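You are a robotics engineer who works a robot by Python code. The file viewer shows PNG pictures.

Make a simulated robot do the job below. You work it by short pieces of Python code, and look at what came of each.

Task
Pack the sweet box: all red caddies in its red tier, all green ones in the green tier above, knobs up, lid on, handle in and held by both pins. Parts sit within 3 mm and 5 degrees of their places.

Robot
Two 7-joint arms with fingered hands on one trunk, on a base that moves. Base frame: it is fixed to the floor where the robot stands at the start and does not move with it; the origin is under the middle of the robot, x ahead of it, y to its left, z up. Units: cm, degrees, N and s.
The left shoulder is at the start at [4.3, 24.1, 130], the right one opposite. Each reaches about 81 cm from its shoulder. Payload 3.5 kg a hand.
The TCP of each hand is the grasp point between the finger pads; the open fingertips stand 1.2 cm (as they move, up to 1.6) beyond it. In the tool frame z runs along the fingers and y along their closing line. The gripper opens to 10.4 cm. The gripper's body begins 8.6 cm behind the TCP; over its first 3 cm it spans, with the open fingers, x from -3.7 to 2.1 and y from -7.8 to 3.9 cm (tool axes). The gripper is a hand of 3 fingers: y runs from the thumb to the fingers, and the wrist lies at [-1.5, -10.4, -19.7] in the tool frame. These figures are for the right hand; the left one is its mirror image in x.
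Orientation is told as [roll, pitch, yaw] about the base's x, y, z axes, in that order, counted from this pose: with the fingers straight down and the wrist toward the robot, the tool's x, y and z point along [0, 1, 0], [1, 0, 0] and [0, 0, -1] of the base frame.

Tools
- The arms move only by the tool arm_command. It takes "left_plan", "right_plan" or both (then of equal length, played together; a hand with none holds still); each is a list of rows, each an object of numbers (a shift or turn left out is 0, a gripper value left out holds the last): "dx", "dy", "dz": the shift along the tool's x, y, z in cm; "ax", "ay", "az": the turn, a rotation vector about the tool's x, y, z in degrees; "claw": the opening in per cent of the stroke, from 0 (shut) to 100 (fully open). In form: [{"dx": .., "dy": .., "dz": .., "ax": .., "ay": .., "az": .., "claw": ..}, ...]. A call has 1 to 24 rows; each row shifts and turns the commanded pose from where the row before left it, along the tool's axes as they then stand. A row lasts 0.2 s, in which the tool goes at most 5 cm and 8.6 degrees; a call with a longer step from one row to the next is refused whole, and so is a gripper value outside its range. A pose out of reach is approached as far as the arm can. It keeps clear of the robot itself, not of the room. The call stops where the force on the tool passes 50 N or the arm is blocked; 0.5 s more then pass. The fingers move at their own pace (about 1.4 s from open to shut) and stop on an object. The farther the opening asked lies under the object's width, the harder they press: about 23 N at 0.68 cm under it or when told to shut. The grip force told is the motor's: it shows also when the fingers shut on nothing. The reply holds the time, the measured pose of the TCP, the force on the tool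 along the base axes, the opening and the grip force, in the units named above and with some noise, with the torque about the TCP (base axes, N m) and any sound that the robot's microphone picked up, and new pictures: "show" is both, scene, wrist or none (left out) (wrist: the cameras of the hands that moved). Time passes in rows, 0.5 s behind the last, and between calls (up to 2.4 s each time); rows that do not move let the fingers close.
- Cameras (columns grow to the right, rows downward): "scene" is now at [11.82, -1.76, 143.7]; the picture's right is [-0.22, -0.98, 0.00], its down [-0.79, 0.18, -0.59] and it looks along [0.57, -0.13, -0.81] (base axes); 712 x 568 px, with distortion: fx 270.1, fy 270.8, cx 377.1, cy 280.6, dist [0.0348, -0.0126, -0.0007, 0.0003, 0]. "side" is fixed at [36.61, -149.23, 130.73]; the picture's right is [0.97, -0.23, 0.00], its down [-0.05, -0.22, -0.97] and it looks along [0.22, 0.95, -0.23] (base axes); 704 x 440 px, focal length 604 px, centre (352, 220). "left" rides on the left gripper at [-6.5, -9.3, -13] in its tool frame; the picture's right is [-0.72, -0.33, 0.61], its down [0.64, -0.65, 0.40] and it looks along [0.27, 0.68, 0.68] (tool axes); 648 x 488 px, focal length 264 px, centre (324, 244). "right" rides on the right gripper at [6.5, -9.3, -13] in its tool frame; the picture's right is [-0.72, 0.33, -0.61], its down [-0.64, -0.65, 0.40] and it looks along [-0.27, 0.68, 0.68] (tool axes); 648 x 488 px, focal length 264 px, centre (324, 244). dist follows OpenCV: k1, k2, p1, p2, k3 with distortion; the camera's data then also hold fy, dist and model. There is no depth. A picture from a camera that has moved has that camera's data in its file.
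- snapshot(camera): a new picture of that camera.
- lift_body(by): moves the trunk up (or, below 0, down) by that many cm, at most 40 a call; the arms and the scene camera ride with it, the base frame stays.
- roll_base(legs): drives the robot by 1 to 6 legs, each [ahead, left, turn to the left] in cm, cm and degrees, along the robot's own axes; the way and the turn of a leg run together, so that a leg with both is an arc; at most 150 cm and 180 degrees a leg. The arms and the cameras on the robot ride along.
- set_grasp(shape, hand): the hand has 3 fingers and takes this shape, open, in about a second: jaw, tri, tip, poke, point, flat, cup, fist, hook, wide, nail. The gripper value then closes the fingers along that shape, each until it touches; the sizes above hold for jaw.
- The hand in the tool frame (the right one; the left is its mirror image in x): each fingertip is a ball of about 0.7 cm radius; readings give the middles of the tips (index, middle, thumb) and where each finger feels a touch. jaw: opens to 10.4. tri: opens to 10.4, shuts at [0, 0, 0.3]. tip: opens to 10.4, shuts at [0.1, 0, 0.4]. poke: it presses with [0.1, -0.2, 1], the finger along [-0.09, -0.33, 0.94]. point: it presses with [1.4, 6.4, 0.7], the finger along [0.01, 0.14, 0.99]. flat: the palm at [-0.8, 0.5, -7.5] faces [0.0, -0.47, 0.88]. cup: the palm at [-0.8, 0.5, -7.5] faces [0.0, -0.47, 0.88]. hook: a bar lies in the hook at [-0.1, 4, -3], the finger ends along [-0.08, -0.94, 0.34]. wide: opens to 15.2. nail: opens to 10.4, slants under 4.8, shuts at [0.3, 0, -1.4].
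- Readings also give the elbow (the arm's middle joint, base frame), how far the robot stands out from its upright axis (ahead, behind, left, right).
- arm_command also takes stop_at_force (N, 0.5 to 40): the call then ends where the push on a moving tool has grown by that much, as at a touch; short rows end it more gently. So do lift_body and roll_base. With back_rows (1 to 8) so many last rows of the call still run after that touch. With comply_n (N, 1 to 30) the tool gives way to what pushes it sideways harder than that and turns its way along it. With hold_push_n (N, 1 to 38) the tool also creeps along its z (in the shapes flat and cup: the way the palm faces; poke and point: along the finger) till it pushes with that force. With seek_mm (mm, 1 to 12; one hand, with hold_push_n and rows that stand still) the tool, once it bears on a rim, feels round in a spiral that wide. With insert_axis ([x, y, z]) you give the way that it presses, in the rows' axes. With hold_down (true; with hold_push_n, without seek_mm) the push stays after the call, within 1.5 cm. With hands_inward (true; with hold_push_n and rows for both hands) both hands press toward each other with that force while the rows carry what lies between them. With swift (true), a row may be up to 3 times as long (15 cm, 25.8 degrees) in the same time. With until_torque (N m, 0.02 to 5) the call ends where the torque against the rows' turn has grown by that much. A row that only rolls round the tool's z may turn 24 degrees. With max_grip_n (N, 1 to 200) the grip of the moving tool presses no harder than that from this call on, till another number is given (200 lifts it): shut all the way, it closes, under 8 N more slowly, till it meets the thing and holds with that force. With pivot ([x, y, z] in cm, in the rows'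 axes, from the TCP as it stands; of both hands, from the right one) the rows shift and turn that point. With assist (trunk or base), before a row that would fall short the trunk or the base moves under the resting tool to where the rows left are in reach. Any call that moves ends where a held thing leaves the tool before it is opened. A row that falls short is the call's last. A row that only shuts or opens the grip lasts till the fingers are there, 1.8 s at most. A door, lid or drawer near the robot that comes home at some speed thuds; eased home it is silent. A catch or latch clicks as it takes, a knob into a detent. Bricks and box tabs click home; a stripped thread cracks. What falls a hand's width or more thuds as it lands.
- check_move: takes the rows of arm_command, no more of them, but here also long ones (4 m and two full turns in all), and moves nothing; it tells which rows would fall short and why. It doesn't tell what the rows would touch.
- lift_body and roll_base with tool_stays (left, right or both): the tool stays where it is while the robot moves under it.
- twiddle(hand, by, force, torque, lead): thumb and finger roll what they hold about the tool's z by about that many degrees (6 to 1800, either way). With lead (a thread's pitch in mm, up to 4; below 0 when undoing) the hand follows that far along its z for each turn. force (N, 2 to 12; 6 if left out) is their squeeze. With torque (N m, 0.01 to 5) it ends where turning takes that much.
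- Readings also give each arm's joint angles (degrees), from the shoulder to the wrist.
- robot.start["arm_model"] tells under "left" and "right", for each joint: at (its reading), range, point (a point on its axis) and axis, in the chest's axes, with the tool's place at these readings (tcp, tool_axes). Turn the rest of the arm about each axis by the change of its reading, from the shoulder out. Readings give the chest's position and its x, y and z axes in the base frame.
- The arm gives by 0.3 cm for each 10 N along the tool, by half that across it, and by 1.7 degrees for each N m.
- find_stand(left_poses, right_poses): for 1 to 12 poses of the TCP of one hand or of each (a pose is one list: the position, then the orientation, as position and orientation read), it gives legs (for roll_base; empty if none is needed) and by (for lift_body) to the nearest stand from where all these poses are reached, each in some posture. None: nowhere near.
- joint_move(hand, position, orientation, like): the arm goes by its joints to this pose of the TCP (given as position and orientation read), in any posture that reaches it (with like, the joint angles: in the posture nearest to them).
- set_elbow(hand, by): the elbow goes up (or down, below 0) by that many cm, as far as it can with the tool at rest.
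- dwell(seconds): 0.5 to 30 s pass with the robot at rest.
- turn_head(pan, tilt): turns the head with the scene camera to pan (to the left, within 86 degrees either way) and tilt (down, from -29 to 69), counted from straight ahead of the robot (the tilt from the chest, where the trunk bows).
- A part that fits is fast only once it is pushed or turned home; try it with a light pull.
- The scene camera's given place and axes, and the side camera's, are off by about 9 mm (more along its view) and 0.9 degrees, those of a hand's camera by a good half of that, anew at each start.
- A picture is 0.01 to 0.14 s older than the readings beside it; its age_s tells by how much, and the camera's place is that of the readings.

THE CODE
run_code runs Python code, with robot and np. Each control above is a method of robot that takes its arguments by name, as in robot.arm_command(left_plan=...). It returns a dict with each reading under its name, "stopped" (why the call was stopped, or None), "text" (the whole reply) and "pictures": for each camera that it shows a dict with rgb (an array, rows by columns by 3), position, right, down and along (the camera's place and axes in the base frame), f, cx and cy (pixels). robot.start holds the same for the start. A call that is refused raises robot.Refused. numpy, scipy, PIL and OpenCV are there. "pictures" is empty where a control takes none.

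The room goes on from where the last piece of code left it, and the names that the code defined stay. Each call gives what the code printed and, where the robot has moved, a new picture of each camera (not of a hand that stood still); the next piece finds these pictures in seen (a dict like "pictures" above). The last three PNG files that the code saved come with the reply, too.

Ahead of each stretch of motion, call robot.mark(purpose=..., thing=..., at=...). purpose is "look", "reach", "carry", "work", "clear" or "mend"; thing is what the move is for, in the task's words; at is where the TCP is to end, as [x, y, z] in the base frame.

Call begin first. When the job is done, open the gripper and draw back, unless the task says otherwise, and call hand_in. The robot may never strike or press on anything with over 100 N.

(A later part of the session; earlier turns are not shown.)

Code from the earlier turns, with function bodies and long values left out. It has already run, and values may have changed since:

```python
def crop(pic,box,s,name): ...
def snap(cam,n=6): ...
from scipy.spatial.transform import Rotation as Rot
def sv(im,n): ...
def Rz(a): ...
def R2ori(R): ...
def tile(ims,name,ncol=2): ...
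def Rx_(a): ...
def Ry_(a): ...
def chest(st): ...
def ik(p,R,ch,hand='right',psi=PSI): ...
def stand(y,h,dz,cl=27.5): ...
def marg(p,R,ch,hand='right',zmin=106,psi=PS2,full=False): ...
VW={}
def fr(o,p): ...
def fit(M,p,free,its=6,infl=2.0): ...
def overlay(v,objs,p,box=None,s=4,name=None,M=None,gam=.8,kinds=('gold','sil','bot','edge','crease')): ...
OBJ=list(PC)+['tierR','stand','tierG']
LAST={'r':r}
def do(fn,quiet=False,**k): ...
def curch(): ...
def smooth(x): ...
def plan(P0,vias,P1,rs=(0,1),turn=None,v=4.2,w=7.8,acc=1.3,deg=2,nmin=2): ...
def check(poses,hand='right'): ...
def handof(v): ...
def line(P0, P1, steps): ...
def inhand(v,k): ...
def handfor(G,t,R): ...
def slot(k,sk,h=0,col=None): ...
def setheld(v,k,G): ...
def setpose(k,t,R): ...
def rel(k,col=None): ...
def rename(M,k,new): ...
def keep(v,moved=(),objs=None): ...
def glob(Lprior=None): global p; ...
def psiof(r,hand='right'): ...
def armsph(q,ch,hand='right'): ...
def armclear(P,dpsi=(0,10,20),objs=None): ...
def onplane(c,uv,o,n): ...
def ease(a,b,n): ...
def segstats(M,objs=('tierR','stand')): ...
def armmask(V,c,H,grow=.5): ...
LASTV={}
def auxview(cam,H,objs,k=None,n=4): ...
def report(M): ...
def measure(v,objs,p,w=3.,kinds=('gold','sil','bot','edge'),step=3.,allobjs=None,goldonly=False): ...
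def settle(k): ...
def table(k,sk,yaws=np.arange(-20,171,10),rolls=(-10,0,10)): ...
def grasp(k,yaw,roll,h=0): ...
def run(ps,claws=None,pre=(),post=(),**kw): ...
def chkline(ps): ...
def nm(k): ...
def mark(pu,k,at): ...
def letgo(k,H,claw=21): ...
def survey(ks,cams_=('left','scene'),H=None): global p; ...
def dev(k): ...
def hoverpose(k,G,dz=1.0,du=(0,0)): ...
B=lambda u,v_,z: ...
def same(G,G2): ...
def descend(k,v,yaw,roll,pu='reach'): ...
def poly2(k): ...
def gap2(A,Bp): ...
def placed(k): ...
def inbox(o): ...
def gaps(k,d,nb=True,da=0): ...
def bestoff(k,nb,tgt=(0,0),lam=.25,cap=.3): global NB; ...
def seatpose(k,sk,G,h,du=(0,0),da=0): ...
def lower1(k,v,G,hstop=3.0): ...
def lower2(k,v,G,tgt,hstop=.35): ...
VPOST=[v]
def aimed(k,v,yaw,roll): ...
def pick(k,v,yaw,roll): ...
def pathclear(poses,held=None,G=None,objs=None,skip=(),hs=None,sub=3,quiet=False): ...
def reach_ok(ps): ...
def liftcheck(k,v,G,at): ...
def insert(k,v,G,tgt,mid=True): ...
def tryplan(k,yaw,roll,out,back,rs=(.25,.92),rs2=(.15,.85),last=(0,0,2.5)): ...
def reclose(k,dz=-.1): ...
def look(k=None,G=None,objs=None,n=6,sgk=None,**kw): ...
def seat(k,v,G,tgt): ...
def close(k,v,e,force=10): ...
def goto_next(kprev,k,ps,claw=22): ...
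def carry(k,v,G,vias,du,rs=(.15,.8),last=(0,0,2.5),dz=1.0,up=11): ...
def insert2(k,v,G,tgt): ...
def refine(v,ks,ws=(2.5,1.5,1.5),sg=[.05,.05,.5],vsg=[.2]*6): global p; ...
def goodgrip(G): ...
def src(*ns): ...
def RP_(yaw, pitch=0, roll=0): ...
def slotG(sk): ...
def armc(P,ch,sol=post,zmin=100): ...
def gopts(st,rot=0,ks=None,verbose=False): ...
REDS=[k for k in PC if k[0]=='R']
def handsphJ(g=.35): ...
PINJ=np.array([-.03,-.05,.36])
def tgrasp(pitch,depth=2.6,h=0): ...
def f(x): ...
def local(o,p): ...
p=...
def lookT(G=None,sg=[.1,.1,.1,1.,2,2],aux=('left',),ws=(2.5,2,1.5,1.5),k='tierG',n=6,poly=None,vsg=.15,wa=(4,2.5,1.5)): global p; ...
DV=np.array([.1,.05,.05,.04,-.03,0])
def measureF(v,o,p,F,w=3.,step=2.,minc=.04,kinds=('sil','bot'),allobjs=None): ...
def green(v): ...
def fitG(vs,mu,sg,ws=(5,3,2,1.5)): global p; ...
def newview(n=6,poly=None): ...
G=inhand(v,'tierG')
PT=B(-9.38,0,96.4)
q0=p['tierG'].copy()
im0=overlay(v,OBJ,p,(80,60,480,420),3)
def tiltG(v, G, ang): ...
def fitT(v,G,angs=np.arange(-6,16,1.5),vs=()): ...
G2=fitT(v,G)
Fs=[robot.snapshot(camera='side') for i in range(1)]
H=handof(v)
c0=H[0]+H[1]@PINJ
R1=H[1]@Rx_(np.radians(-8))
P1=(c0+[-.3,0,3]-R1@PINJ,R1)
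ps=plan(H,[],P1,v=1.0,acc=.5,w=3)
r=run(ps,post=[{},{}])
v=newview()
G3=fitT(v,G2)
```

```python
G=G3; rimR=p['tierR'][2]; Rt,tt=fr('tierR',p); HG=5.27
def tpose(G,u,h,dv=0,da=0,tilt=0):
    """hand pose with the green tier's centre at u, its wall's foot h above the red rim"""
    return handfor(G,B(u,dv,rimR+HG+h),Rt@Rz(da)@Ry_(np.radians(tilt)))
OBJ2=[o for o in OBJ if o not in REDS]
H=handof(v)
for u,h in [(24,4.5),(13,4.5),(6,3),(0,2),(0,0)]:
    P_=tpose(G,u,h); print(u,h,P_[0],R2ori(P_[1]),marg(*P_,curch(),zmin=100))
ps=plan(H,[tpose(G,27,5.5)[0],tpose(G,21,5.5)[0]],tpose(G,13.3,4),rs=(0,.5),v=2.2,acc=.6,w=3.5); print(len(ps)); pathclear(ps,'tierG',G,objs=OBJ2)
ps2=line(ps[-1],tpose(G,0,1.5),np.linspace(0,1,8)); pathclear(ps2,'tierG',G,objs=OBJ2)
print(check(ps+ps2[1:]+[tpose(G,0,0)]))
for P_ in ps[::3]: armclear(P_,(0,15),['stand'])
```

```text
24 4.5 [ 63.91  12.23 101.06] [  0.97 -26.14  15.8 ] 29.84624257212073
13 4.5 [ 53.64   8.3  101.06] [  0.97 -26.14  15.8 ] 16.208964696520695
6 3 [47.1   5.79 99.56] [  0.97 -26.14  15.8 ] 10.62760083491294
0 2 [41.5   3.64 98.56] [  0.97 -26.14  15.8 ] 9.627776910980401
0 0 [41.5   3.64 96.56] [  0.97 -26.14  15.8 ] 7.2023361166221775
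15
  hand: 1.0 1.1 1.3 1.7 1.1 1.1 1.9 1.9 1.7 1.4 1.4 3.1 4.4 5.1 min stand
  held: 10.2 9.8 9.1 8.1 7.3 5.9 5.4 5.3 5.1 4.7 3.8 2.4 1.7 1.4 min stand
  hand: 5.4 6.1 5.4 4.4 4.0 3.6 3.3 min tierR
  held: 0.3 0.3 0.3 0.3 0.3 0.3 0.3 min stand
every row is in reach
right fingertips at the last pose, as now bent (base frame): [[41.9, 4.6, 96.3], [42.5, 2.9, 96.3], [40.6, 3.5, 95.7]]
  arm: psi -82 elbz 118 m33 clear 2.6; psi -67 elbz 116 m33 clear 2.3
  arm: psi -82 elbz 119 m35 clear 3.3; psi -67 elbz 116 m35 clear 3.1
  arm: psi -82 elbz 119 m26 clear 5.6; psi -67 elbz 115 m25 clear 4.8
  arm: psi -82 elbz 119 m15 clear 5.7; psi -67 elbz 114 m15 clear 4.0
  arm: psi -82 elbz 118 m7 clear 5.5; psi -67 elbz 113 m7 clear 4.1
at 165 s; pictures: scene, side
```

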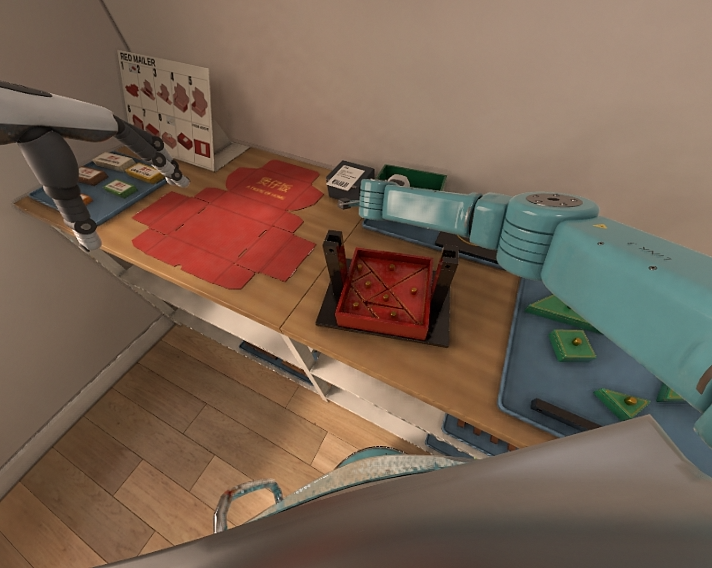

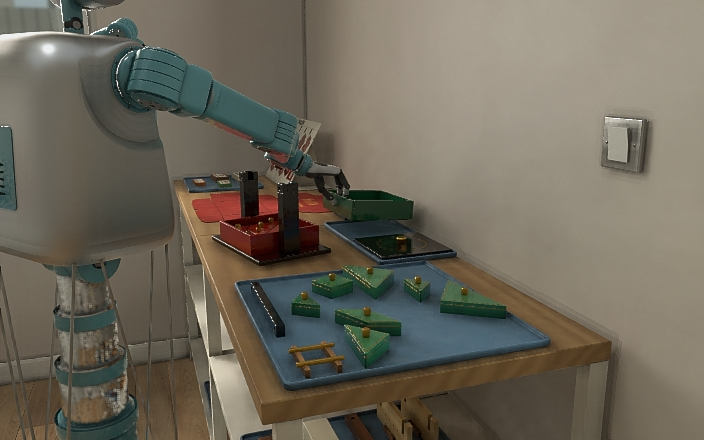

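```python
ps=plan(H,[tpose(G,28,6.6)[0],tpose(G,19,6.6)[0]],tpose(G,13.6,4.5),rs=(0,.55),v=2.2,acc=.55,w=3); print(len(ps)); c=pathclear(ps,'tierG',G,objs=OBJ2)
def lookG(G,angs=(-3,-1.5,0,1.5,3),aux=('left',)):
    global p
    v=newview(); setheld(v,'tierG',G); oth=[o for o in OBJ if o!='tierG']; na=0
    for w in (4,2.5,1.5,1.5):
        M=measure(v,oth,p,w,('gold','sil','bot','edge') if w<3 else ('gold','sil'),allobjs=OBJ,goldonly=w>2); na=sum(len(m['I']) for m in M)
        if na>40: p,SD=fit(M,p,{'v_'+v:(DV,[.15]*6)}); setheld(v,'tierG',G)
    H=handof(v); print(v,'n',na,'dv',p['v_'+v],'hand',H[0],R2ori(H[1])); report(M)
    G2=fitT(v,G,angs); print('   rel',relG()); q=p['tierG'].copy()
    for c in aux:
        u=auxview(c,H,OBJ,'tierG'); fitG([u],q,[.15,.15,.15,1,1,1],ws=(2.5,1.5)); print('   by',u,relG()); p['tierG']=q.copy()
    return v,G2
def relG(k='tierG',base='tierR',h=5.27):
    R,t=fr(base,p); Rk,tk=fr(k,p); Q=R.T@Rk; return np.r_[R.T@(tk-t)-[0,0,h],np.degrees(np.arctan2(Q[1,0],Q[0,0])),np.degrees(-Q[1,2]),np.degrees(Q[0,2])]
if c.min()>.8:
    r=run(ps); print(r['right_ft_torque'],r.get('right_touch'))
    v,G2=lookG(G); overlay(v,OBJ,p,(0,0,560,488),2.4,'a.png'); overlay(LASTV['left'],OBJ,p,(340,0,648,290),4,'b.png')
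```

```text
15
  hand: 1.0 1.1 1.3 1.7 1.9 1.9 2.8 3.1 2.9 2.4 2.2 2.8 4.1 4.9 min stand
  held: 10.2 9.9 9.3 8.6 7.8 6.3 6.1 6.5 6.3 5.8 4.0 2.7 2.0 1.7 min stand
arm_command t 168.6 stop None | [54.19, 8.41, 100.78] [1.0, -26.0, 15.9] F [0.5, 0.0, -4.1] open 0.2 grip 23.2 
   q [67.6, 24.5, -92.6, 110.3, 3.4, -109.4, 106.3] elb [53.38, -20.7, 116.78] tips [[0.73, 0.7, 0.45], [-1.0, 0.75, 0.36], [0.1, -0.93, 0.15]] chest [10.1, -15.42, 129.97]
   > right_touch: [[0.74, 0.36, 0.19], [-1.08, 0.3, 0.16], [0.1, -0.53, 0.39]]
   > right joints allow a turn about the tool's z of: [10.0, -110.0]
[-0.09, 0.26, 0.02] [[0.74, 0.36, 0.19], [-1.08, 0.3, 0.16], [0.1, -0.53, 0.39]]
r118 n 1132 dv [ 0.03 -0.06  0.28  0.11  0.09 -0.02] hand [ 54.28   8.52 101.01] [  0.93 -26.16  15.96]
    r118/RL1:92+55g/0.15 r118/GL1:9+0g/0.11 r118/RL2:49+40g/0.14 r118/GS1:1+0g/0.18 r118/RQ:82+94g/0.18 r118/RM:46+39g/0.35 r118/RS1:37+24g/0.12 r118/RS2:51+37g/0.16 r118/tierR:237+0g/0.50 r118/stand:239+0g/0.32
    r118/tierG:296+0g/0.15 r118/tierG:111+0g/0.42
    tierG [ 63.18  11.44 103.09  19.21   0.8    0.14] sd [0.01 0.01 0.01 0.06 0.05 0.05]
   change in hand [-0.08 -0.08  2.1 ] pinch in tier [-9.26  0.11 -2.4 ] bottom corners z [97.91 97.64 97.96 97.68]
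   rel [13.66 -0.3   4.43 -1.77  0.8  -0.15]
    lx119/tierG:127+0g/0.12 lx119/tierG:72+0g/0.20
    tierG [ 63.08  11.41 103.15  19.15   0.99  -0.06] sd [0.07 0.02 0.06 0.17 0.16 0.17]
   by lx119 [13.56 -0.29  4.5  -1.83  0.91 -0.42]
at 169 s; pictures: scene, right, side, a.png, b.png
```

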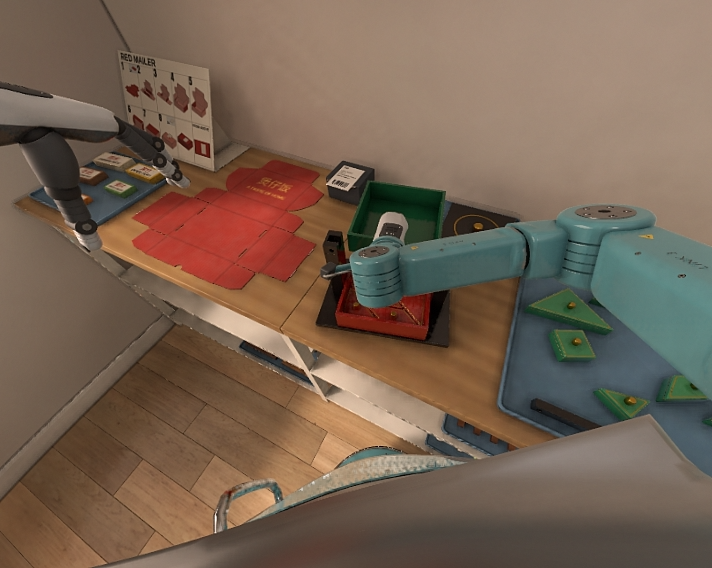

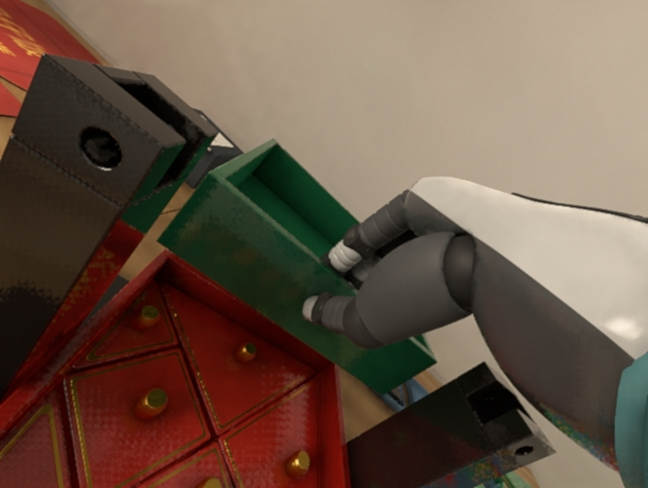

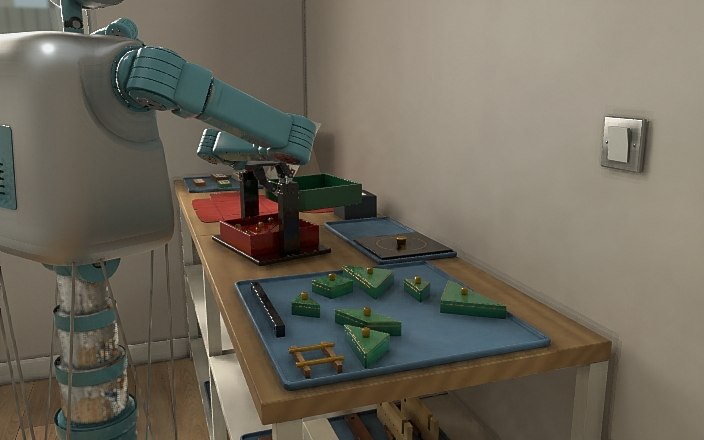

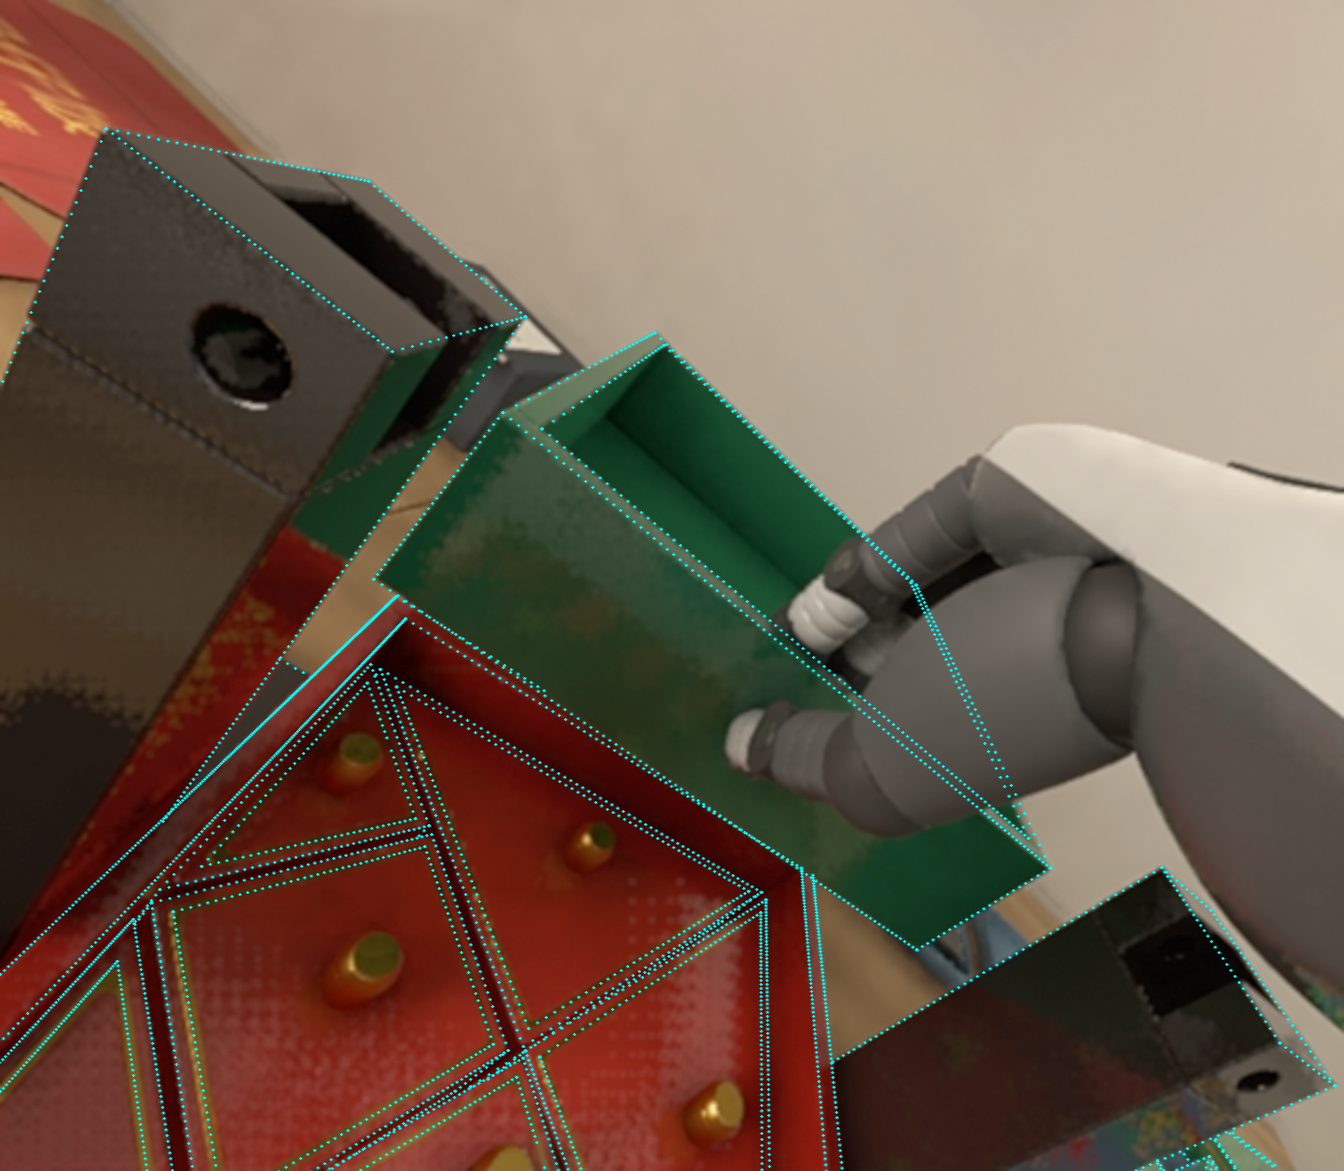

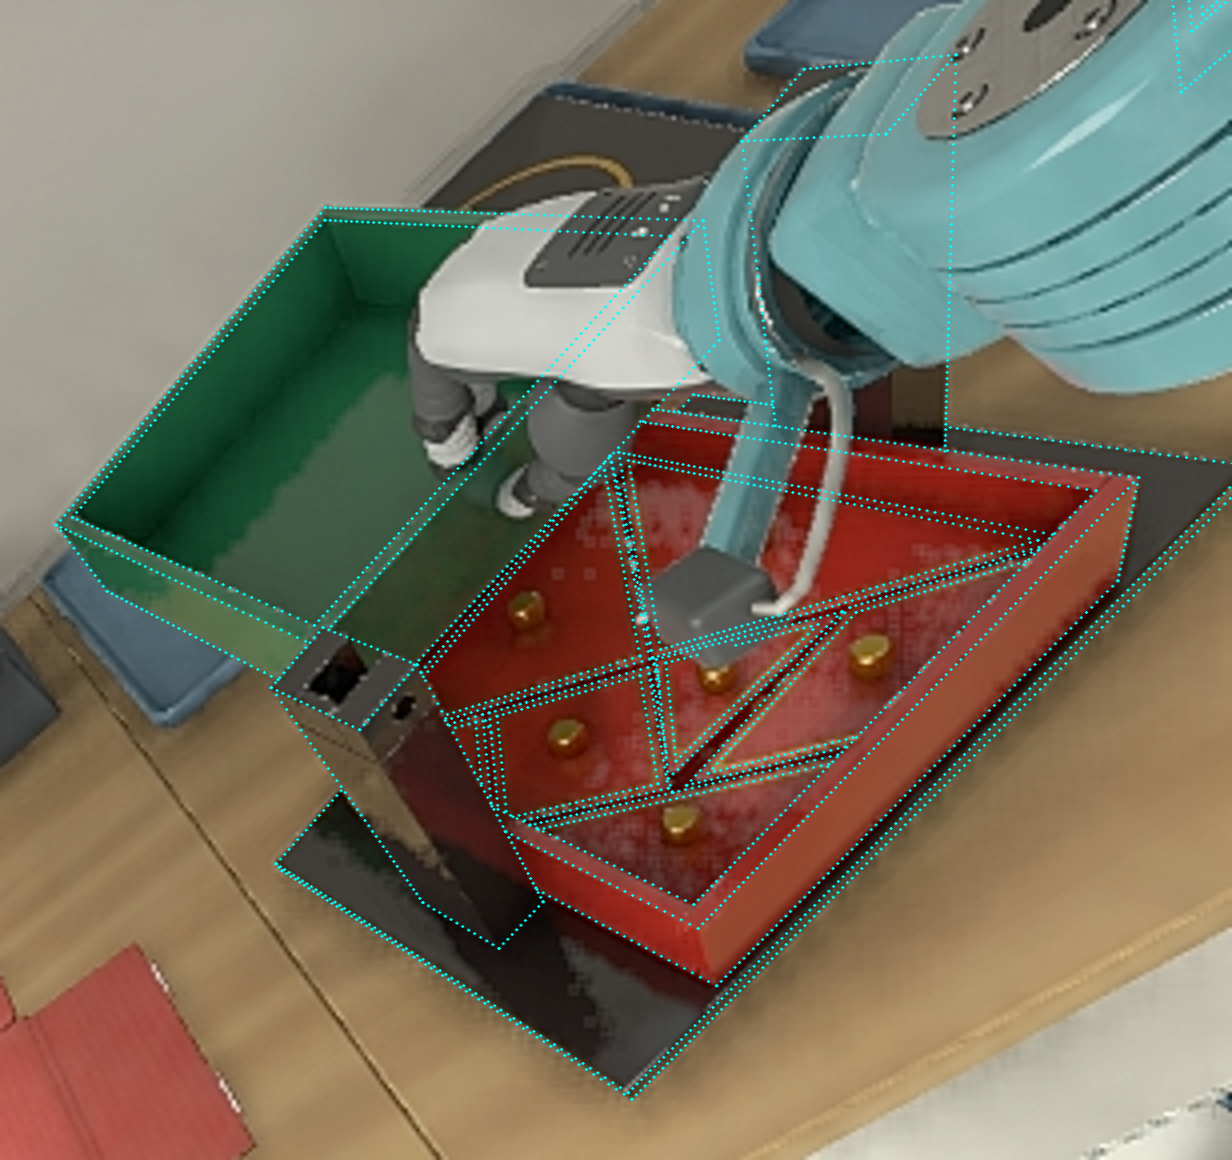

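```python
G=G2; H=handof(v); VPOST.append(v) if isinstance(VPOST,list) else None
us=[13.2,12.6,11.9,11.1,10,8.8,7.5,6.2,4.9,3.6,2.4,1.3,.5,.1,0]
ps=[H]+line(H,tpose(G,13.2,4.4),[1])+[tpose(G,u,1.6+2.8*smooth(np.array(u/13.2))) for u in us[1:]]
c=pathclear(ps,'tierG',G,objs=OBJ2); print(check(ps+[tpose(G,0,0)]))
for P_ in ps[::4]+[ps[-1]]: armclear(P_,(-30,-15,0),['stand'])
print(psiof(LAST['r']))
```

```text
hand: 5.1 5.4 5.6 5.8 6.0 6.3 5.5 4.7 4.3 3.9 3.7 3.5 3.4 3.4 3.4 min tierR
  held: 1.3 0.7 0.3 0.3 0.3 0.3 0.3 0.3 0.3 0.3 0.3 0.3 0.3 0.3 0.3 min stand
every row is in reach
right fingertips at the last pose, as now bent (base frame): [[41.8, 4.6, 96.3], [42.4, 3.0, 96.4], [40.5, 3.5, 95.8]]
  arm: psi -111 elbz 128 m12 clear 6.9; psi -96 elbz 123 m7 clear 6.5; psi -81 elbz 117 m5 clear 5.5
  arm: psi -111 elbz 128 m9 clear 7.8; psi -96 elbz 122 m4 clear 7.1; psi -81 elbz 117 m2 clear 5.8
  arm: psi -111 elbz 127 m2 clear 9.0; psi -96 elbz 121 m-3 clear 7.6; psi -81 elbz 116 m-5 clear 5.2
  arm: psi -111 elbz 126 m-3 clear 9.4; psi -96 elbz 120 m-9 clear 7.4; psi -81 elbz 115 m-13 clear 4.6
  arm: psi -111 elbz 125 m-4 clear 10.0; psi -96 elbz 120 m-11 clear 7.5; psi -81 elbz 115 m-15 clear 3.9
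(np.int64(0), np.float64(-81.0))
at 169 s; pictures: scene, side
```

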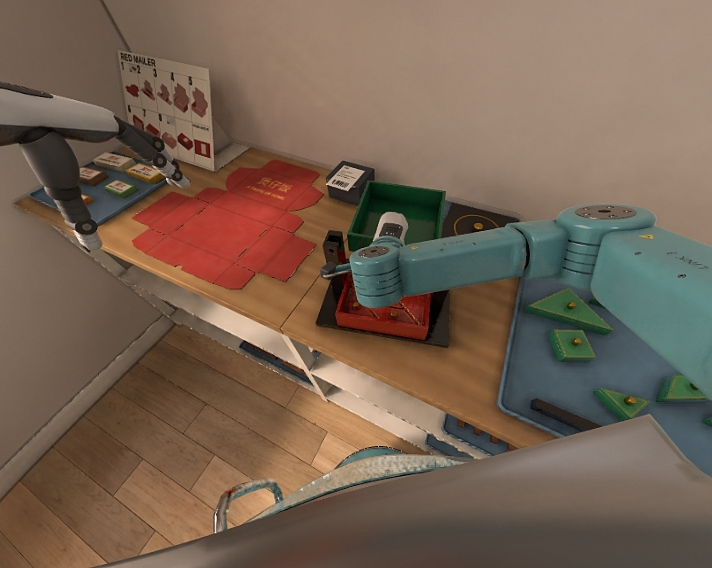

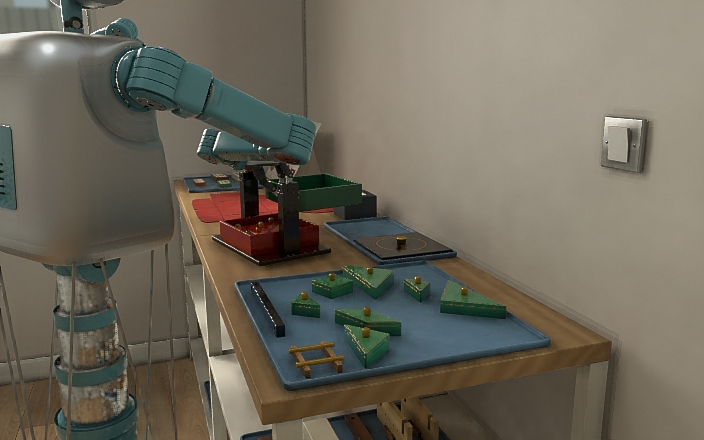

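```python
PSs=np.arange(-170,-9,10.)
print('psi ',' '.join('%4d'%x for x in PSs))
for u,h in [(13.2,4.4),(6,3),(0,1.6),(0,0)]:
    Q,mg,el=ik(*tpose(G,u,h),curch(),'right',np.radians(PSs)); print('m   ',' '.join('%4d'%x for x in mg[0]),'| elz',' '.join('%d'%x for x in el[:,2]))
    i=mg[0].argmax(); print('     best',Q[0,i],el[i])
for st in [stand(-17,44,0,26.5),stand(-18,36,0,26.5),stand(-18,25,0,26.5),stand(-17,44,0,33)]:
    print(np.round(st,1),[' '.join('%3d'%x for x in ik(*tpose(G,u,h),chest(st),'right',np.radians([-120,-100,-80]))[1][0]) for u,h in [(13.2,4.4),(0,0)]])
```

```text
psi  -170 -160 -150 -140 -130 -120 -110 -100  -90  -80  -70  -60  -50  -40  -30  -20  -10
m     -11   -6    0    5   12   16   12    9    6    5    6    7   10   13   18   23   22 | elz 141 139 138 136 133 130 127 124 120 116 113 110 107 105 103 101 101
     best [ 22.6    5.36 -41.16 111.67 -40.14 -91.81  55.42] [ 37.36 -23.92 101.96]
m      -6   -2    1    6   11    6    1   -2   -4   -6   -5   -3    0    3    9   15   22 | elz 140 139 137 135 132 129 126 122 119 115 112 109 106 104 102 100 100
     best [ 11.27   1.24 -45.88 118.35 -52.19 -92.9   54.71] [ 31.49 -26.28 100.17]
m     -14   -7   -4    0    5    0   -5  -10  -13  -15  -15  -13   -9   -4    1    8   15 | elz 138 137 136 133 131 128 125 121 118 114 111 108 105 103 101 100 99
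     best [  8.04   3.37 -56.79 120.8  -58.02 -99.59  60.91] [ 30.51 -28.3   99.79]
m     -15   -8   -5    0    4    1   -4   -8  -12  -13  -13  -11   -7   -2    3    9   17 | elz 137 136 134 132 129 127 124 120 117 114 111 108 105 103 101 100 99
     best [  7.19   4.28 -56.89 118.6  -57.83 -97.8   63.86] [ 30.52 -28.95  99.73]
[  8.4 -17.   44.    0. ] [' 16   9   5', '  1  -8 -13']
[  8.5 -18.   36.    0. ] [' 21  15  12', '  5  -2  -6']
[  8.5 -18.   25.    0. ] [' 15  21  20', '  4   4   1']
[  1.9 -17.   44.    0. ] [' 18  19  17', '  6   0  -2']
at 169 s; pictures: none, as the robot has not moved
```

```python
r=do('set_elbow',hand='right',by=15); print(psiof(r),r['right_ft_torque'])
v,G2=lookG(G); print(check([handof(v)]+[tpose(G2,u,h) for u,h in [(13.2,4.4),(10,4),(7,3),(4,2),(0,1.6),(0,0)]]))
```

```text
set_elbow t 170.2 stop None | [54.24, 8.39, 100.76] [1.1, -26.0, 15.9] F [0.4, 0.4, -4.3] open 0.2 grip 22.8 
   q [99.7, 12.1, -130.1, 109.9, 34.5, -97.1, 141.0] elb [52.33, -13.65, 131.49] tips [[0.73, 0.7, 0.45], [-1.0, 0.75, 0.36], [0.1, -0.93, 0.15]] chest [10.03, -15.49, 130.42]
   > right_touch: [[0.66, 0.26, 0.21], [-1.14, 0.38, 0.19], [0.09, -0.53, 0.39]]
(np.int64(0), np.float64(-123.0)) [-0.1, 0.29, 0.01]
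r120 n 1152 dv [ 0.03 -0.03  0.26  0.13  0.08 -0.02] hand [ 54.3    8.49 100.99] [  1.   -26.17  15.94]
    r120/RL1:89+55g/0.15 r120/GL1:9+0g/0.06 r120/RL2:57+41g/0.17 r120/GS1:1+0g/0.44 r120/RQ:82+87g/0.18 r120/RM:49+38g/0.32 r120/RS1:40+24g/0.23 r120/RS2:46+42g/0.19 r120/tierR:259+0g/0.51 r120/stand:233+0g/0.28
    r120/tierG:296+0g/0.16 r120/tierG:116+0g/0.40
    tierG [ 63.2   11.4  103.03  18.99   0.87   0.3 ] sd [0.01 0.01 0.01 0.06 0.05 0.05]
   change in hand [ 0.14 -0.06  0.22] pinch in tier [-9.25  0.08 -2.39] bottom corners z [97.9  97.59 97.9  97.58]
   rel [13.67 -0.35  4.37 -1.99  0.92 -0.03]
    lx121/tierG:127+0g/0.11 lx121/tierG:75+0g/0.19
    tierG [ 63.11  11.36 103.07  18.9    1.05   0.21] sd [0.07 0.02 0.06 0.17 0.16 0.17]
   by lx121 [13.57 -0.34  4.42 -2.08  1.05 -0.17]
every row is in reach
right fingertips at the last pose, as now bent (base frame): [[41.8, 4.5, 96.4], [42.4, 3.0, 96.4], [40.5, 3.5, 95.8]]
at 170 s; pictures: scene, side
```

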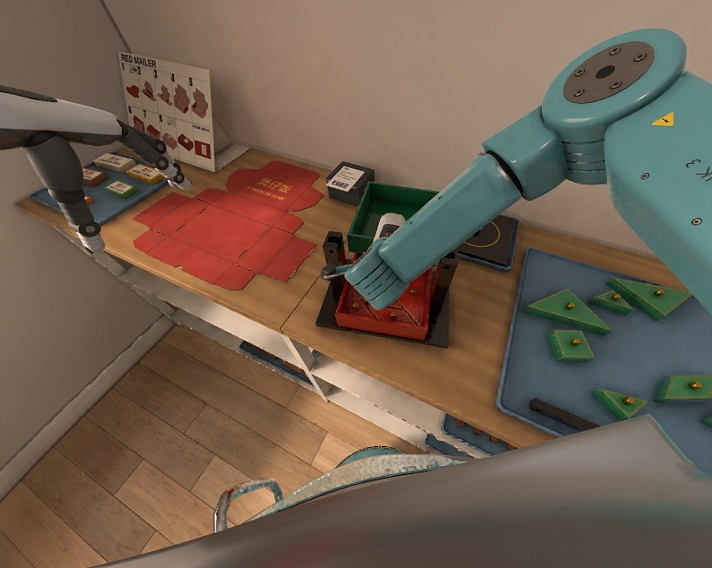

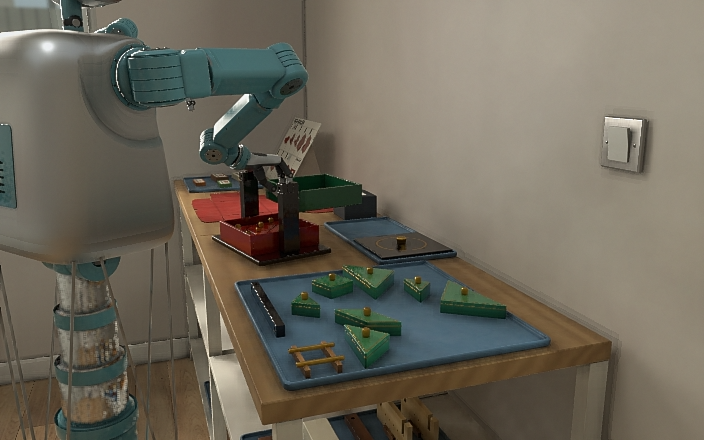

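```python
G=G2; H=handof(v)
ps=[H]+line(H,tpose(G,12.9,4.35),[.45,1])+[tpose(G,u,1.6+2.8*smooth(np.array(u/13.2))) for u in [12.4,11.8,11,10,8.8,7.5,6.2,4.9,3.6,2.4,1.3,.5,.1,0]]
c=pathclear(ps,'tierG',G,objs=OBJ2)
r=run(ps,stop_at_force=4); print(psiof(r),r['right_ft_torque'])
v,G2=lookG(G); overlay(v,OBJ,p,(0,0,560,488),2.4,'a.png'); overlay(LASTV['left'],OBJ,p,(380,0,648,290),4,'b.png')
```

```text
hand: 5.0 5.5 5.6 5.6 5.9 6.1 6.3 5.5 4.7 4.3 3.9 3.7 3.5 3.4 3.4 3.4 min tierR
  held: 1.2 1.0 0.5 0.3 0.3 0.3 0.3 0.3 0.3 0.3 0.3 0.3 0.3 0.3 0.3 0.3 min stand
arm_command t 176.5 stop None | [41.16, 3.51, 98.1] [-0.1, -26.3, 18.4] F [0.3, -0.5, -4.0] open 0.2 grip 23.2 
   q [92.8, -4.1, -131.2, 120.3, 43.3, -115.7, 159.6] elb [46.64, -7.47, 127.75] tips [[0.52, 0.6, 0.5], [-1.25, 0.78, 0.37], [0.0, -1.09, 0.14]] chest [9.98, -15.43, 130.18]
   > right_touch: [[0.51, 0.28, 0.18], [-1.14, 0.3, 0.08], [0.02, -0.58, 0.41]]
   > right joints allow a turn about the tool's z of: [10.0, 0.0]
(np.int64(0), np.float64(-118.0)) [-0.04, 0.28, 0.06]
r122 n 653 dv [ 0.13 -0.06  0.23 -0.02 -0.02  0.09] hand [41.45  3.61 98.21] [ -0.13 -26.46  18.39]
    r122/GL2:54+5g/0.16 r122/GL1:34+0g/0.22 r122/RL2:4+1g/0.25 r122/GS1:11+0g/0.32 r122/RM:11+0g/0.49 r122/GQ:21+3g/0.30 r122/RP:7+4g/0.30 r122/tierR:192+0g/0.82 r122/stand:306+0g/0.23
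    r122/tierG:281+0g/0.16 r122/tierG:120+0g/0.29
    tierG [ 50.16   6.58 100.34  20.07   0.19  -0.65] sd [0.01 0.01 0.01 0.07 0.05 0.05]
   change in hand [-0.43 -0.32  0.81] pinch in tier [-9.12  0.16 -2.36] bottom corners z [94.92 94.94 95.15 95.17]
   rel [-0.24 -0.17  1.68 -0.9  -0.06 -0.68]
    lx123/tierG:183+0g/0.09 lx123/tierG:151+0g/0.13
    tierG [ 50.06   6.59 100.36  20.12   0.15  -0.76] sd [0.03 0.02 0.04 0.09 0.13 0.14]
   by lx123 [-0.33 -0.13  1.7  -0.86 -0.13 -0.77]
at 176 s; pictures: scene, right, side, a.png, b.png
```

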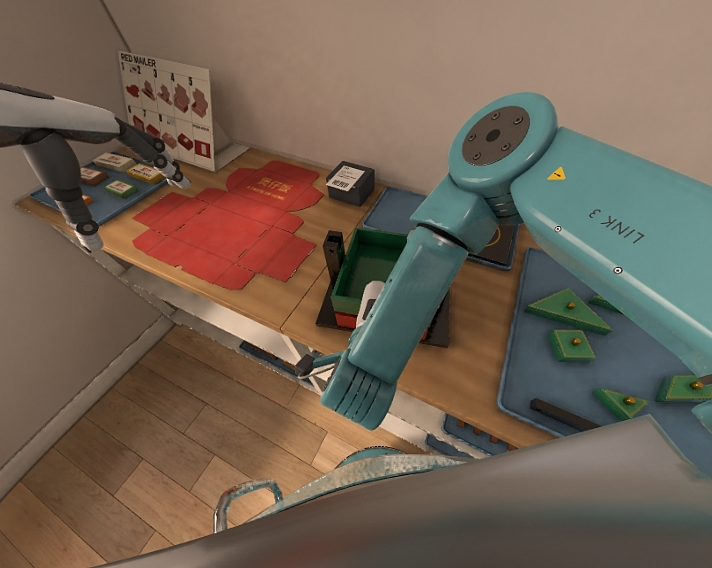

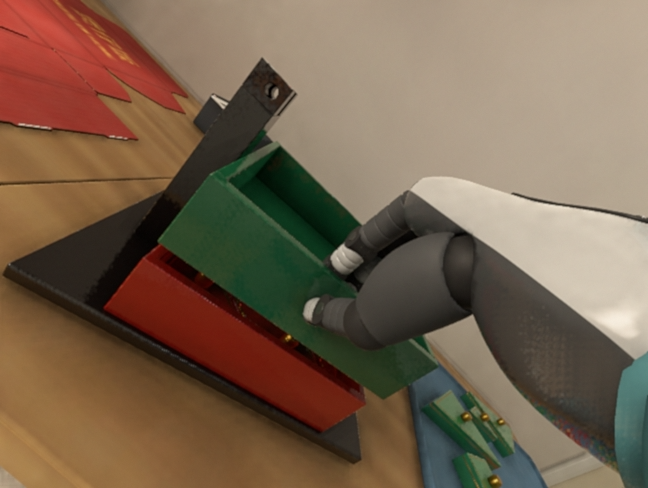

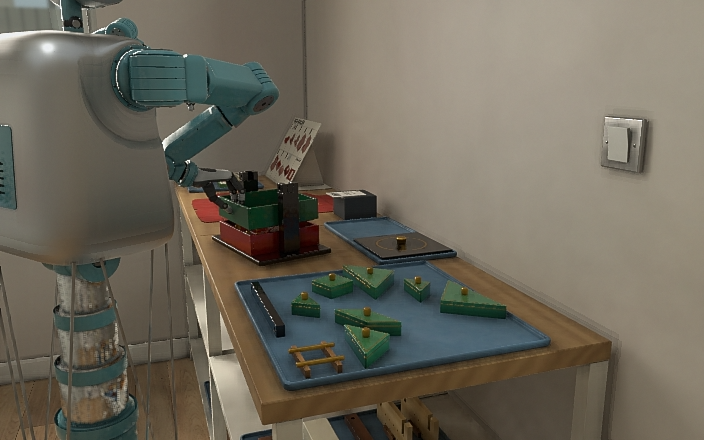

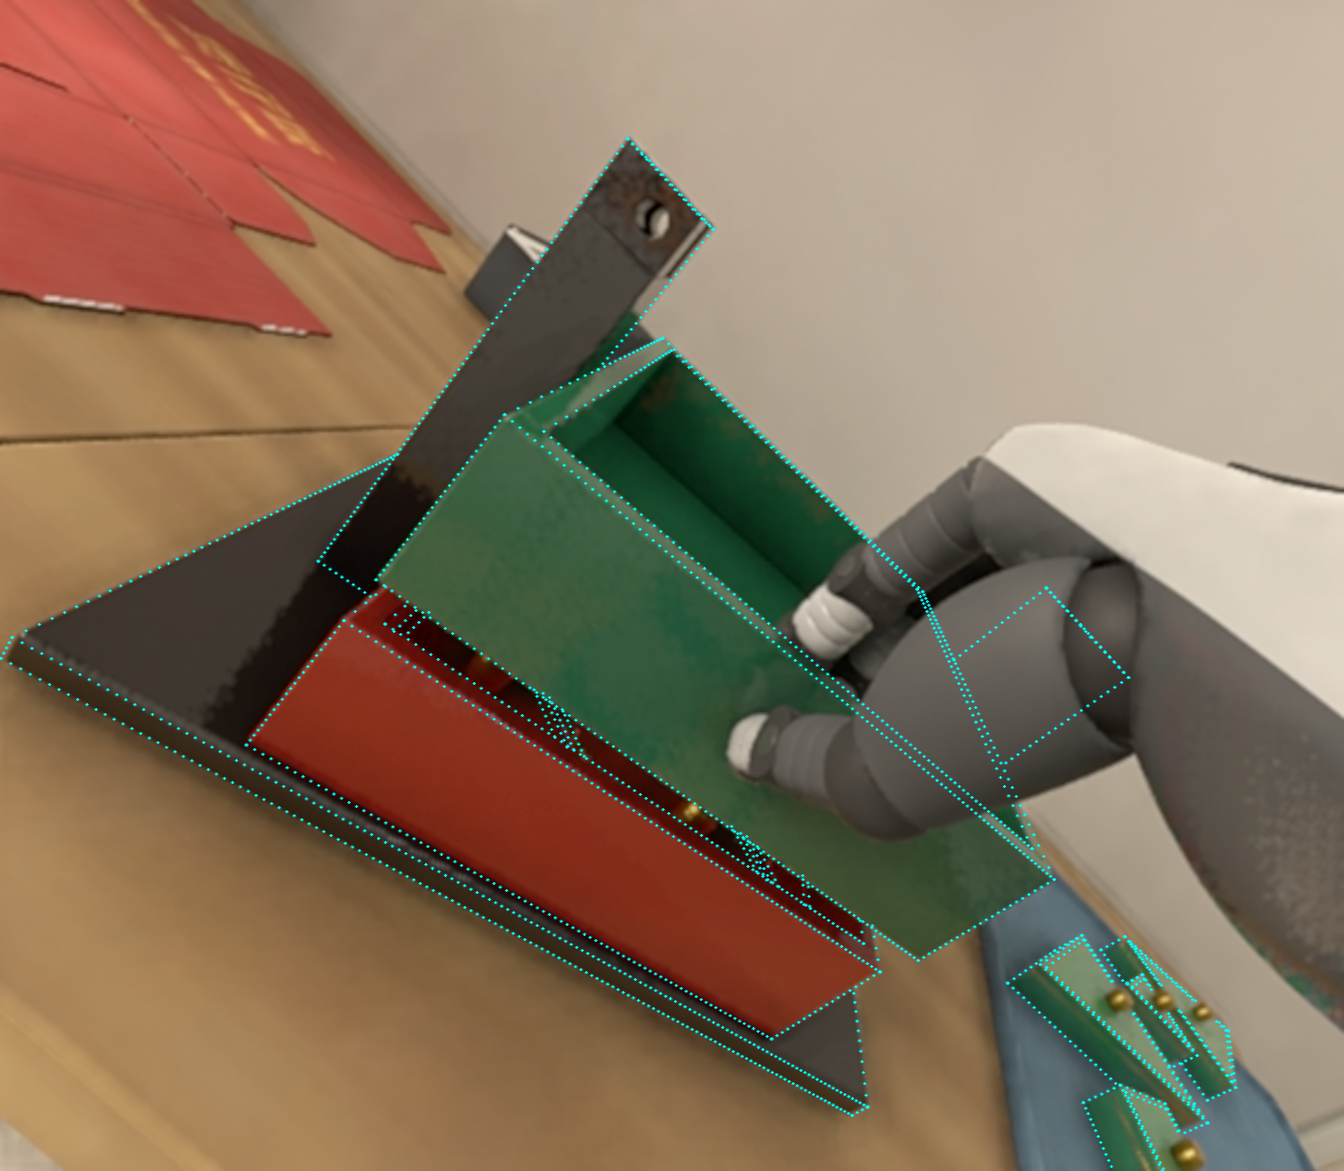

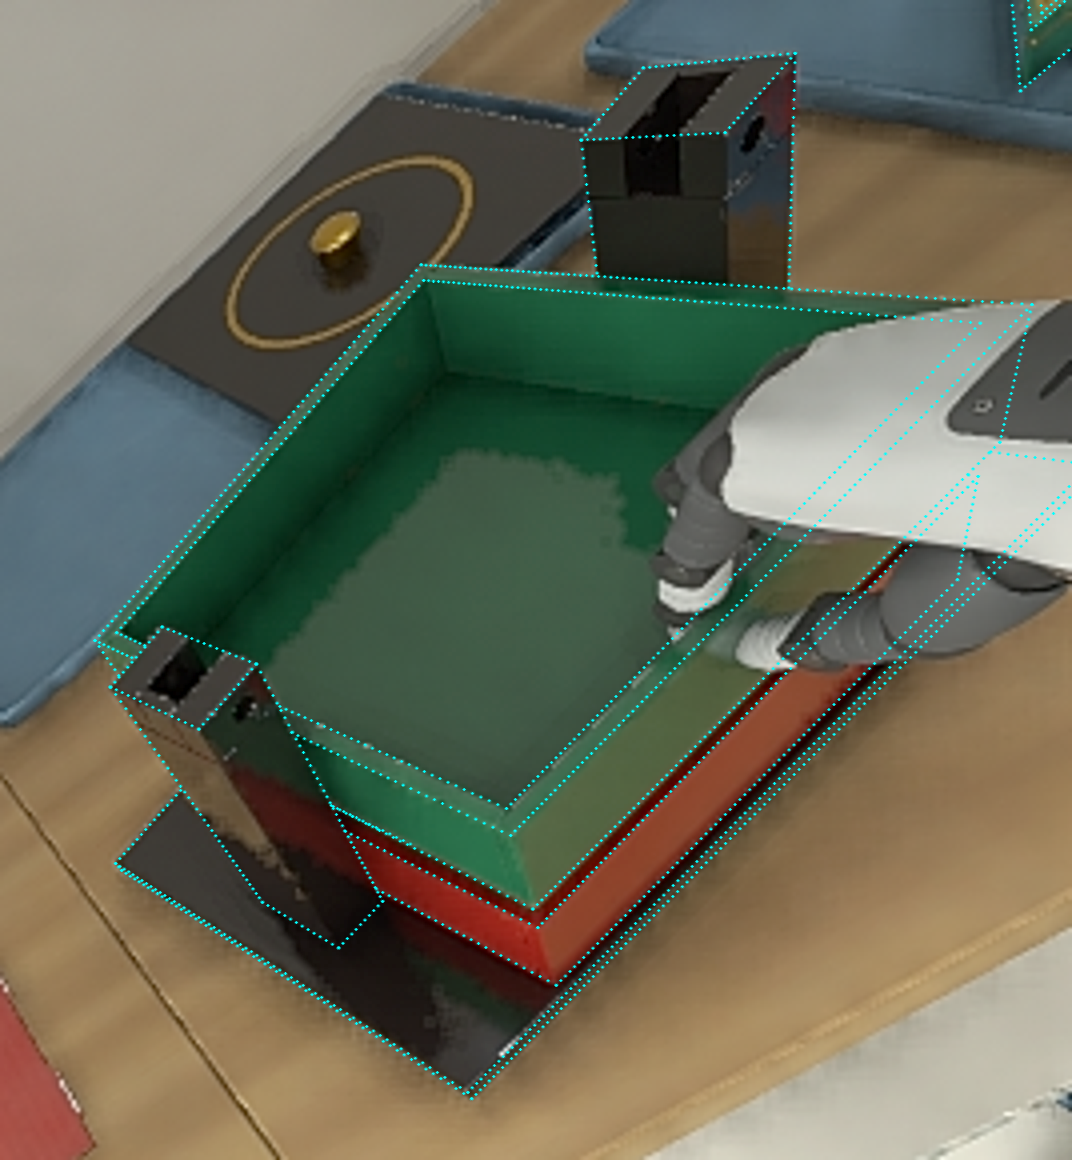

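```python
def red(v):
    f=VW[v].pic['rgbf']; return (f[...,0]-1.6*f[...,1]+.2*f[...,2])/255
def both(v,u,G,sg=[.1,.1,.1,.6,.6,.6]):
    global p
    mu=p['tierG'].copy(); m0={x:p['v_'+x].copy() for x in (v,u)}
    for w in (2,1.5,1.5):
        M=[]
        for x in (v,u):
            M+=measureF(x,'tierG',p,green(x),w,minc=.02)+measure(x,['tierG'],p,1.2,kinds=('edge',),allobjs=OBJ,step=3)+measureF(x,'tierR',p,red(x),w,minc=.05)+measure(x,['stand'],p,1.5,allobjs=OBJ)
        p,SD=fit(M,p,{'tierG':(mu,sg),'v_'+v:(m0[v],[.1]*6),'v_'+u:(m0[u],[.1]*6)})
    report(M); print('   rel',relG(),'sd',SD['tierG'],'dv',p['v_'+v]); return inhand(v,'tierG')
G2=both(v,LASTV['left'],G2)
a=overlay(v,OBJ,p,(80,150,240,330),5); b=overlay(v,OBJ,p,(280,300,440,480),5); tile([a,b],'a.png')
print(check([handof(v),tpose(G2,0,1.2),tpose(G2,0,.7),tpose(G2,0,-.2)]))
```

```text
r122/tierG:278+0g/0.17 r122/tierG:85+0g/0.22 r122/tierR:186+0g/0.14 r122/stand:265+0g/0.44 lx123/tierG:182+0g/0.11 lx123/tierG:104+0g/0.20 lx123/tierR:74+0g/0.26 lx123/stand:187+0g/0.25
   rel [-0.25 -0.19  1.65 -0.8  -0.11 -0.74] sd [0.01 0.01 0.01 0.06 0.06 0.08] dv [ 0.19  0.04  0.2   0.14 -0.17  0.05]
every row is in reach
right fingertips at the last pose, as now bent (base frame): [[41.9, 4.5, 96.2], [42.5, 2.9, 96.3], [40.6, 3.5, 95.7]]
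at 176 s; pictures: scene, side, a.png
```

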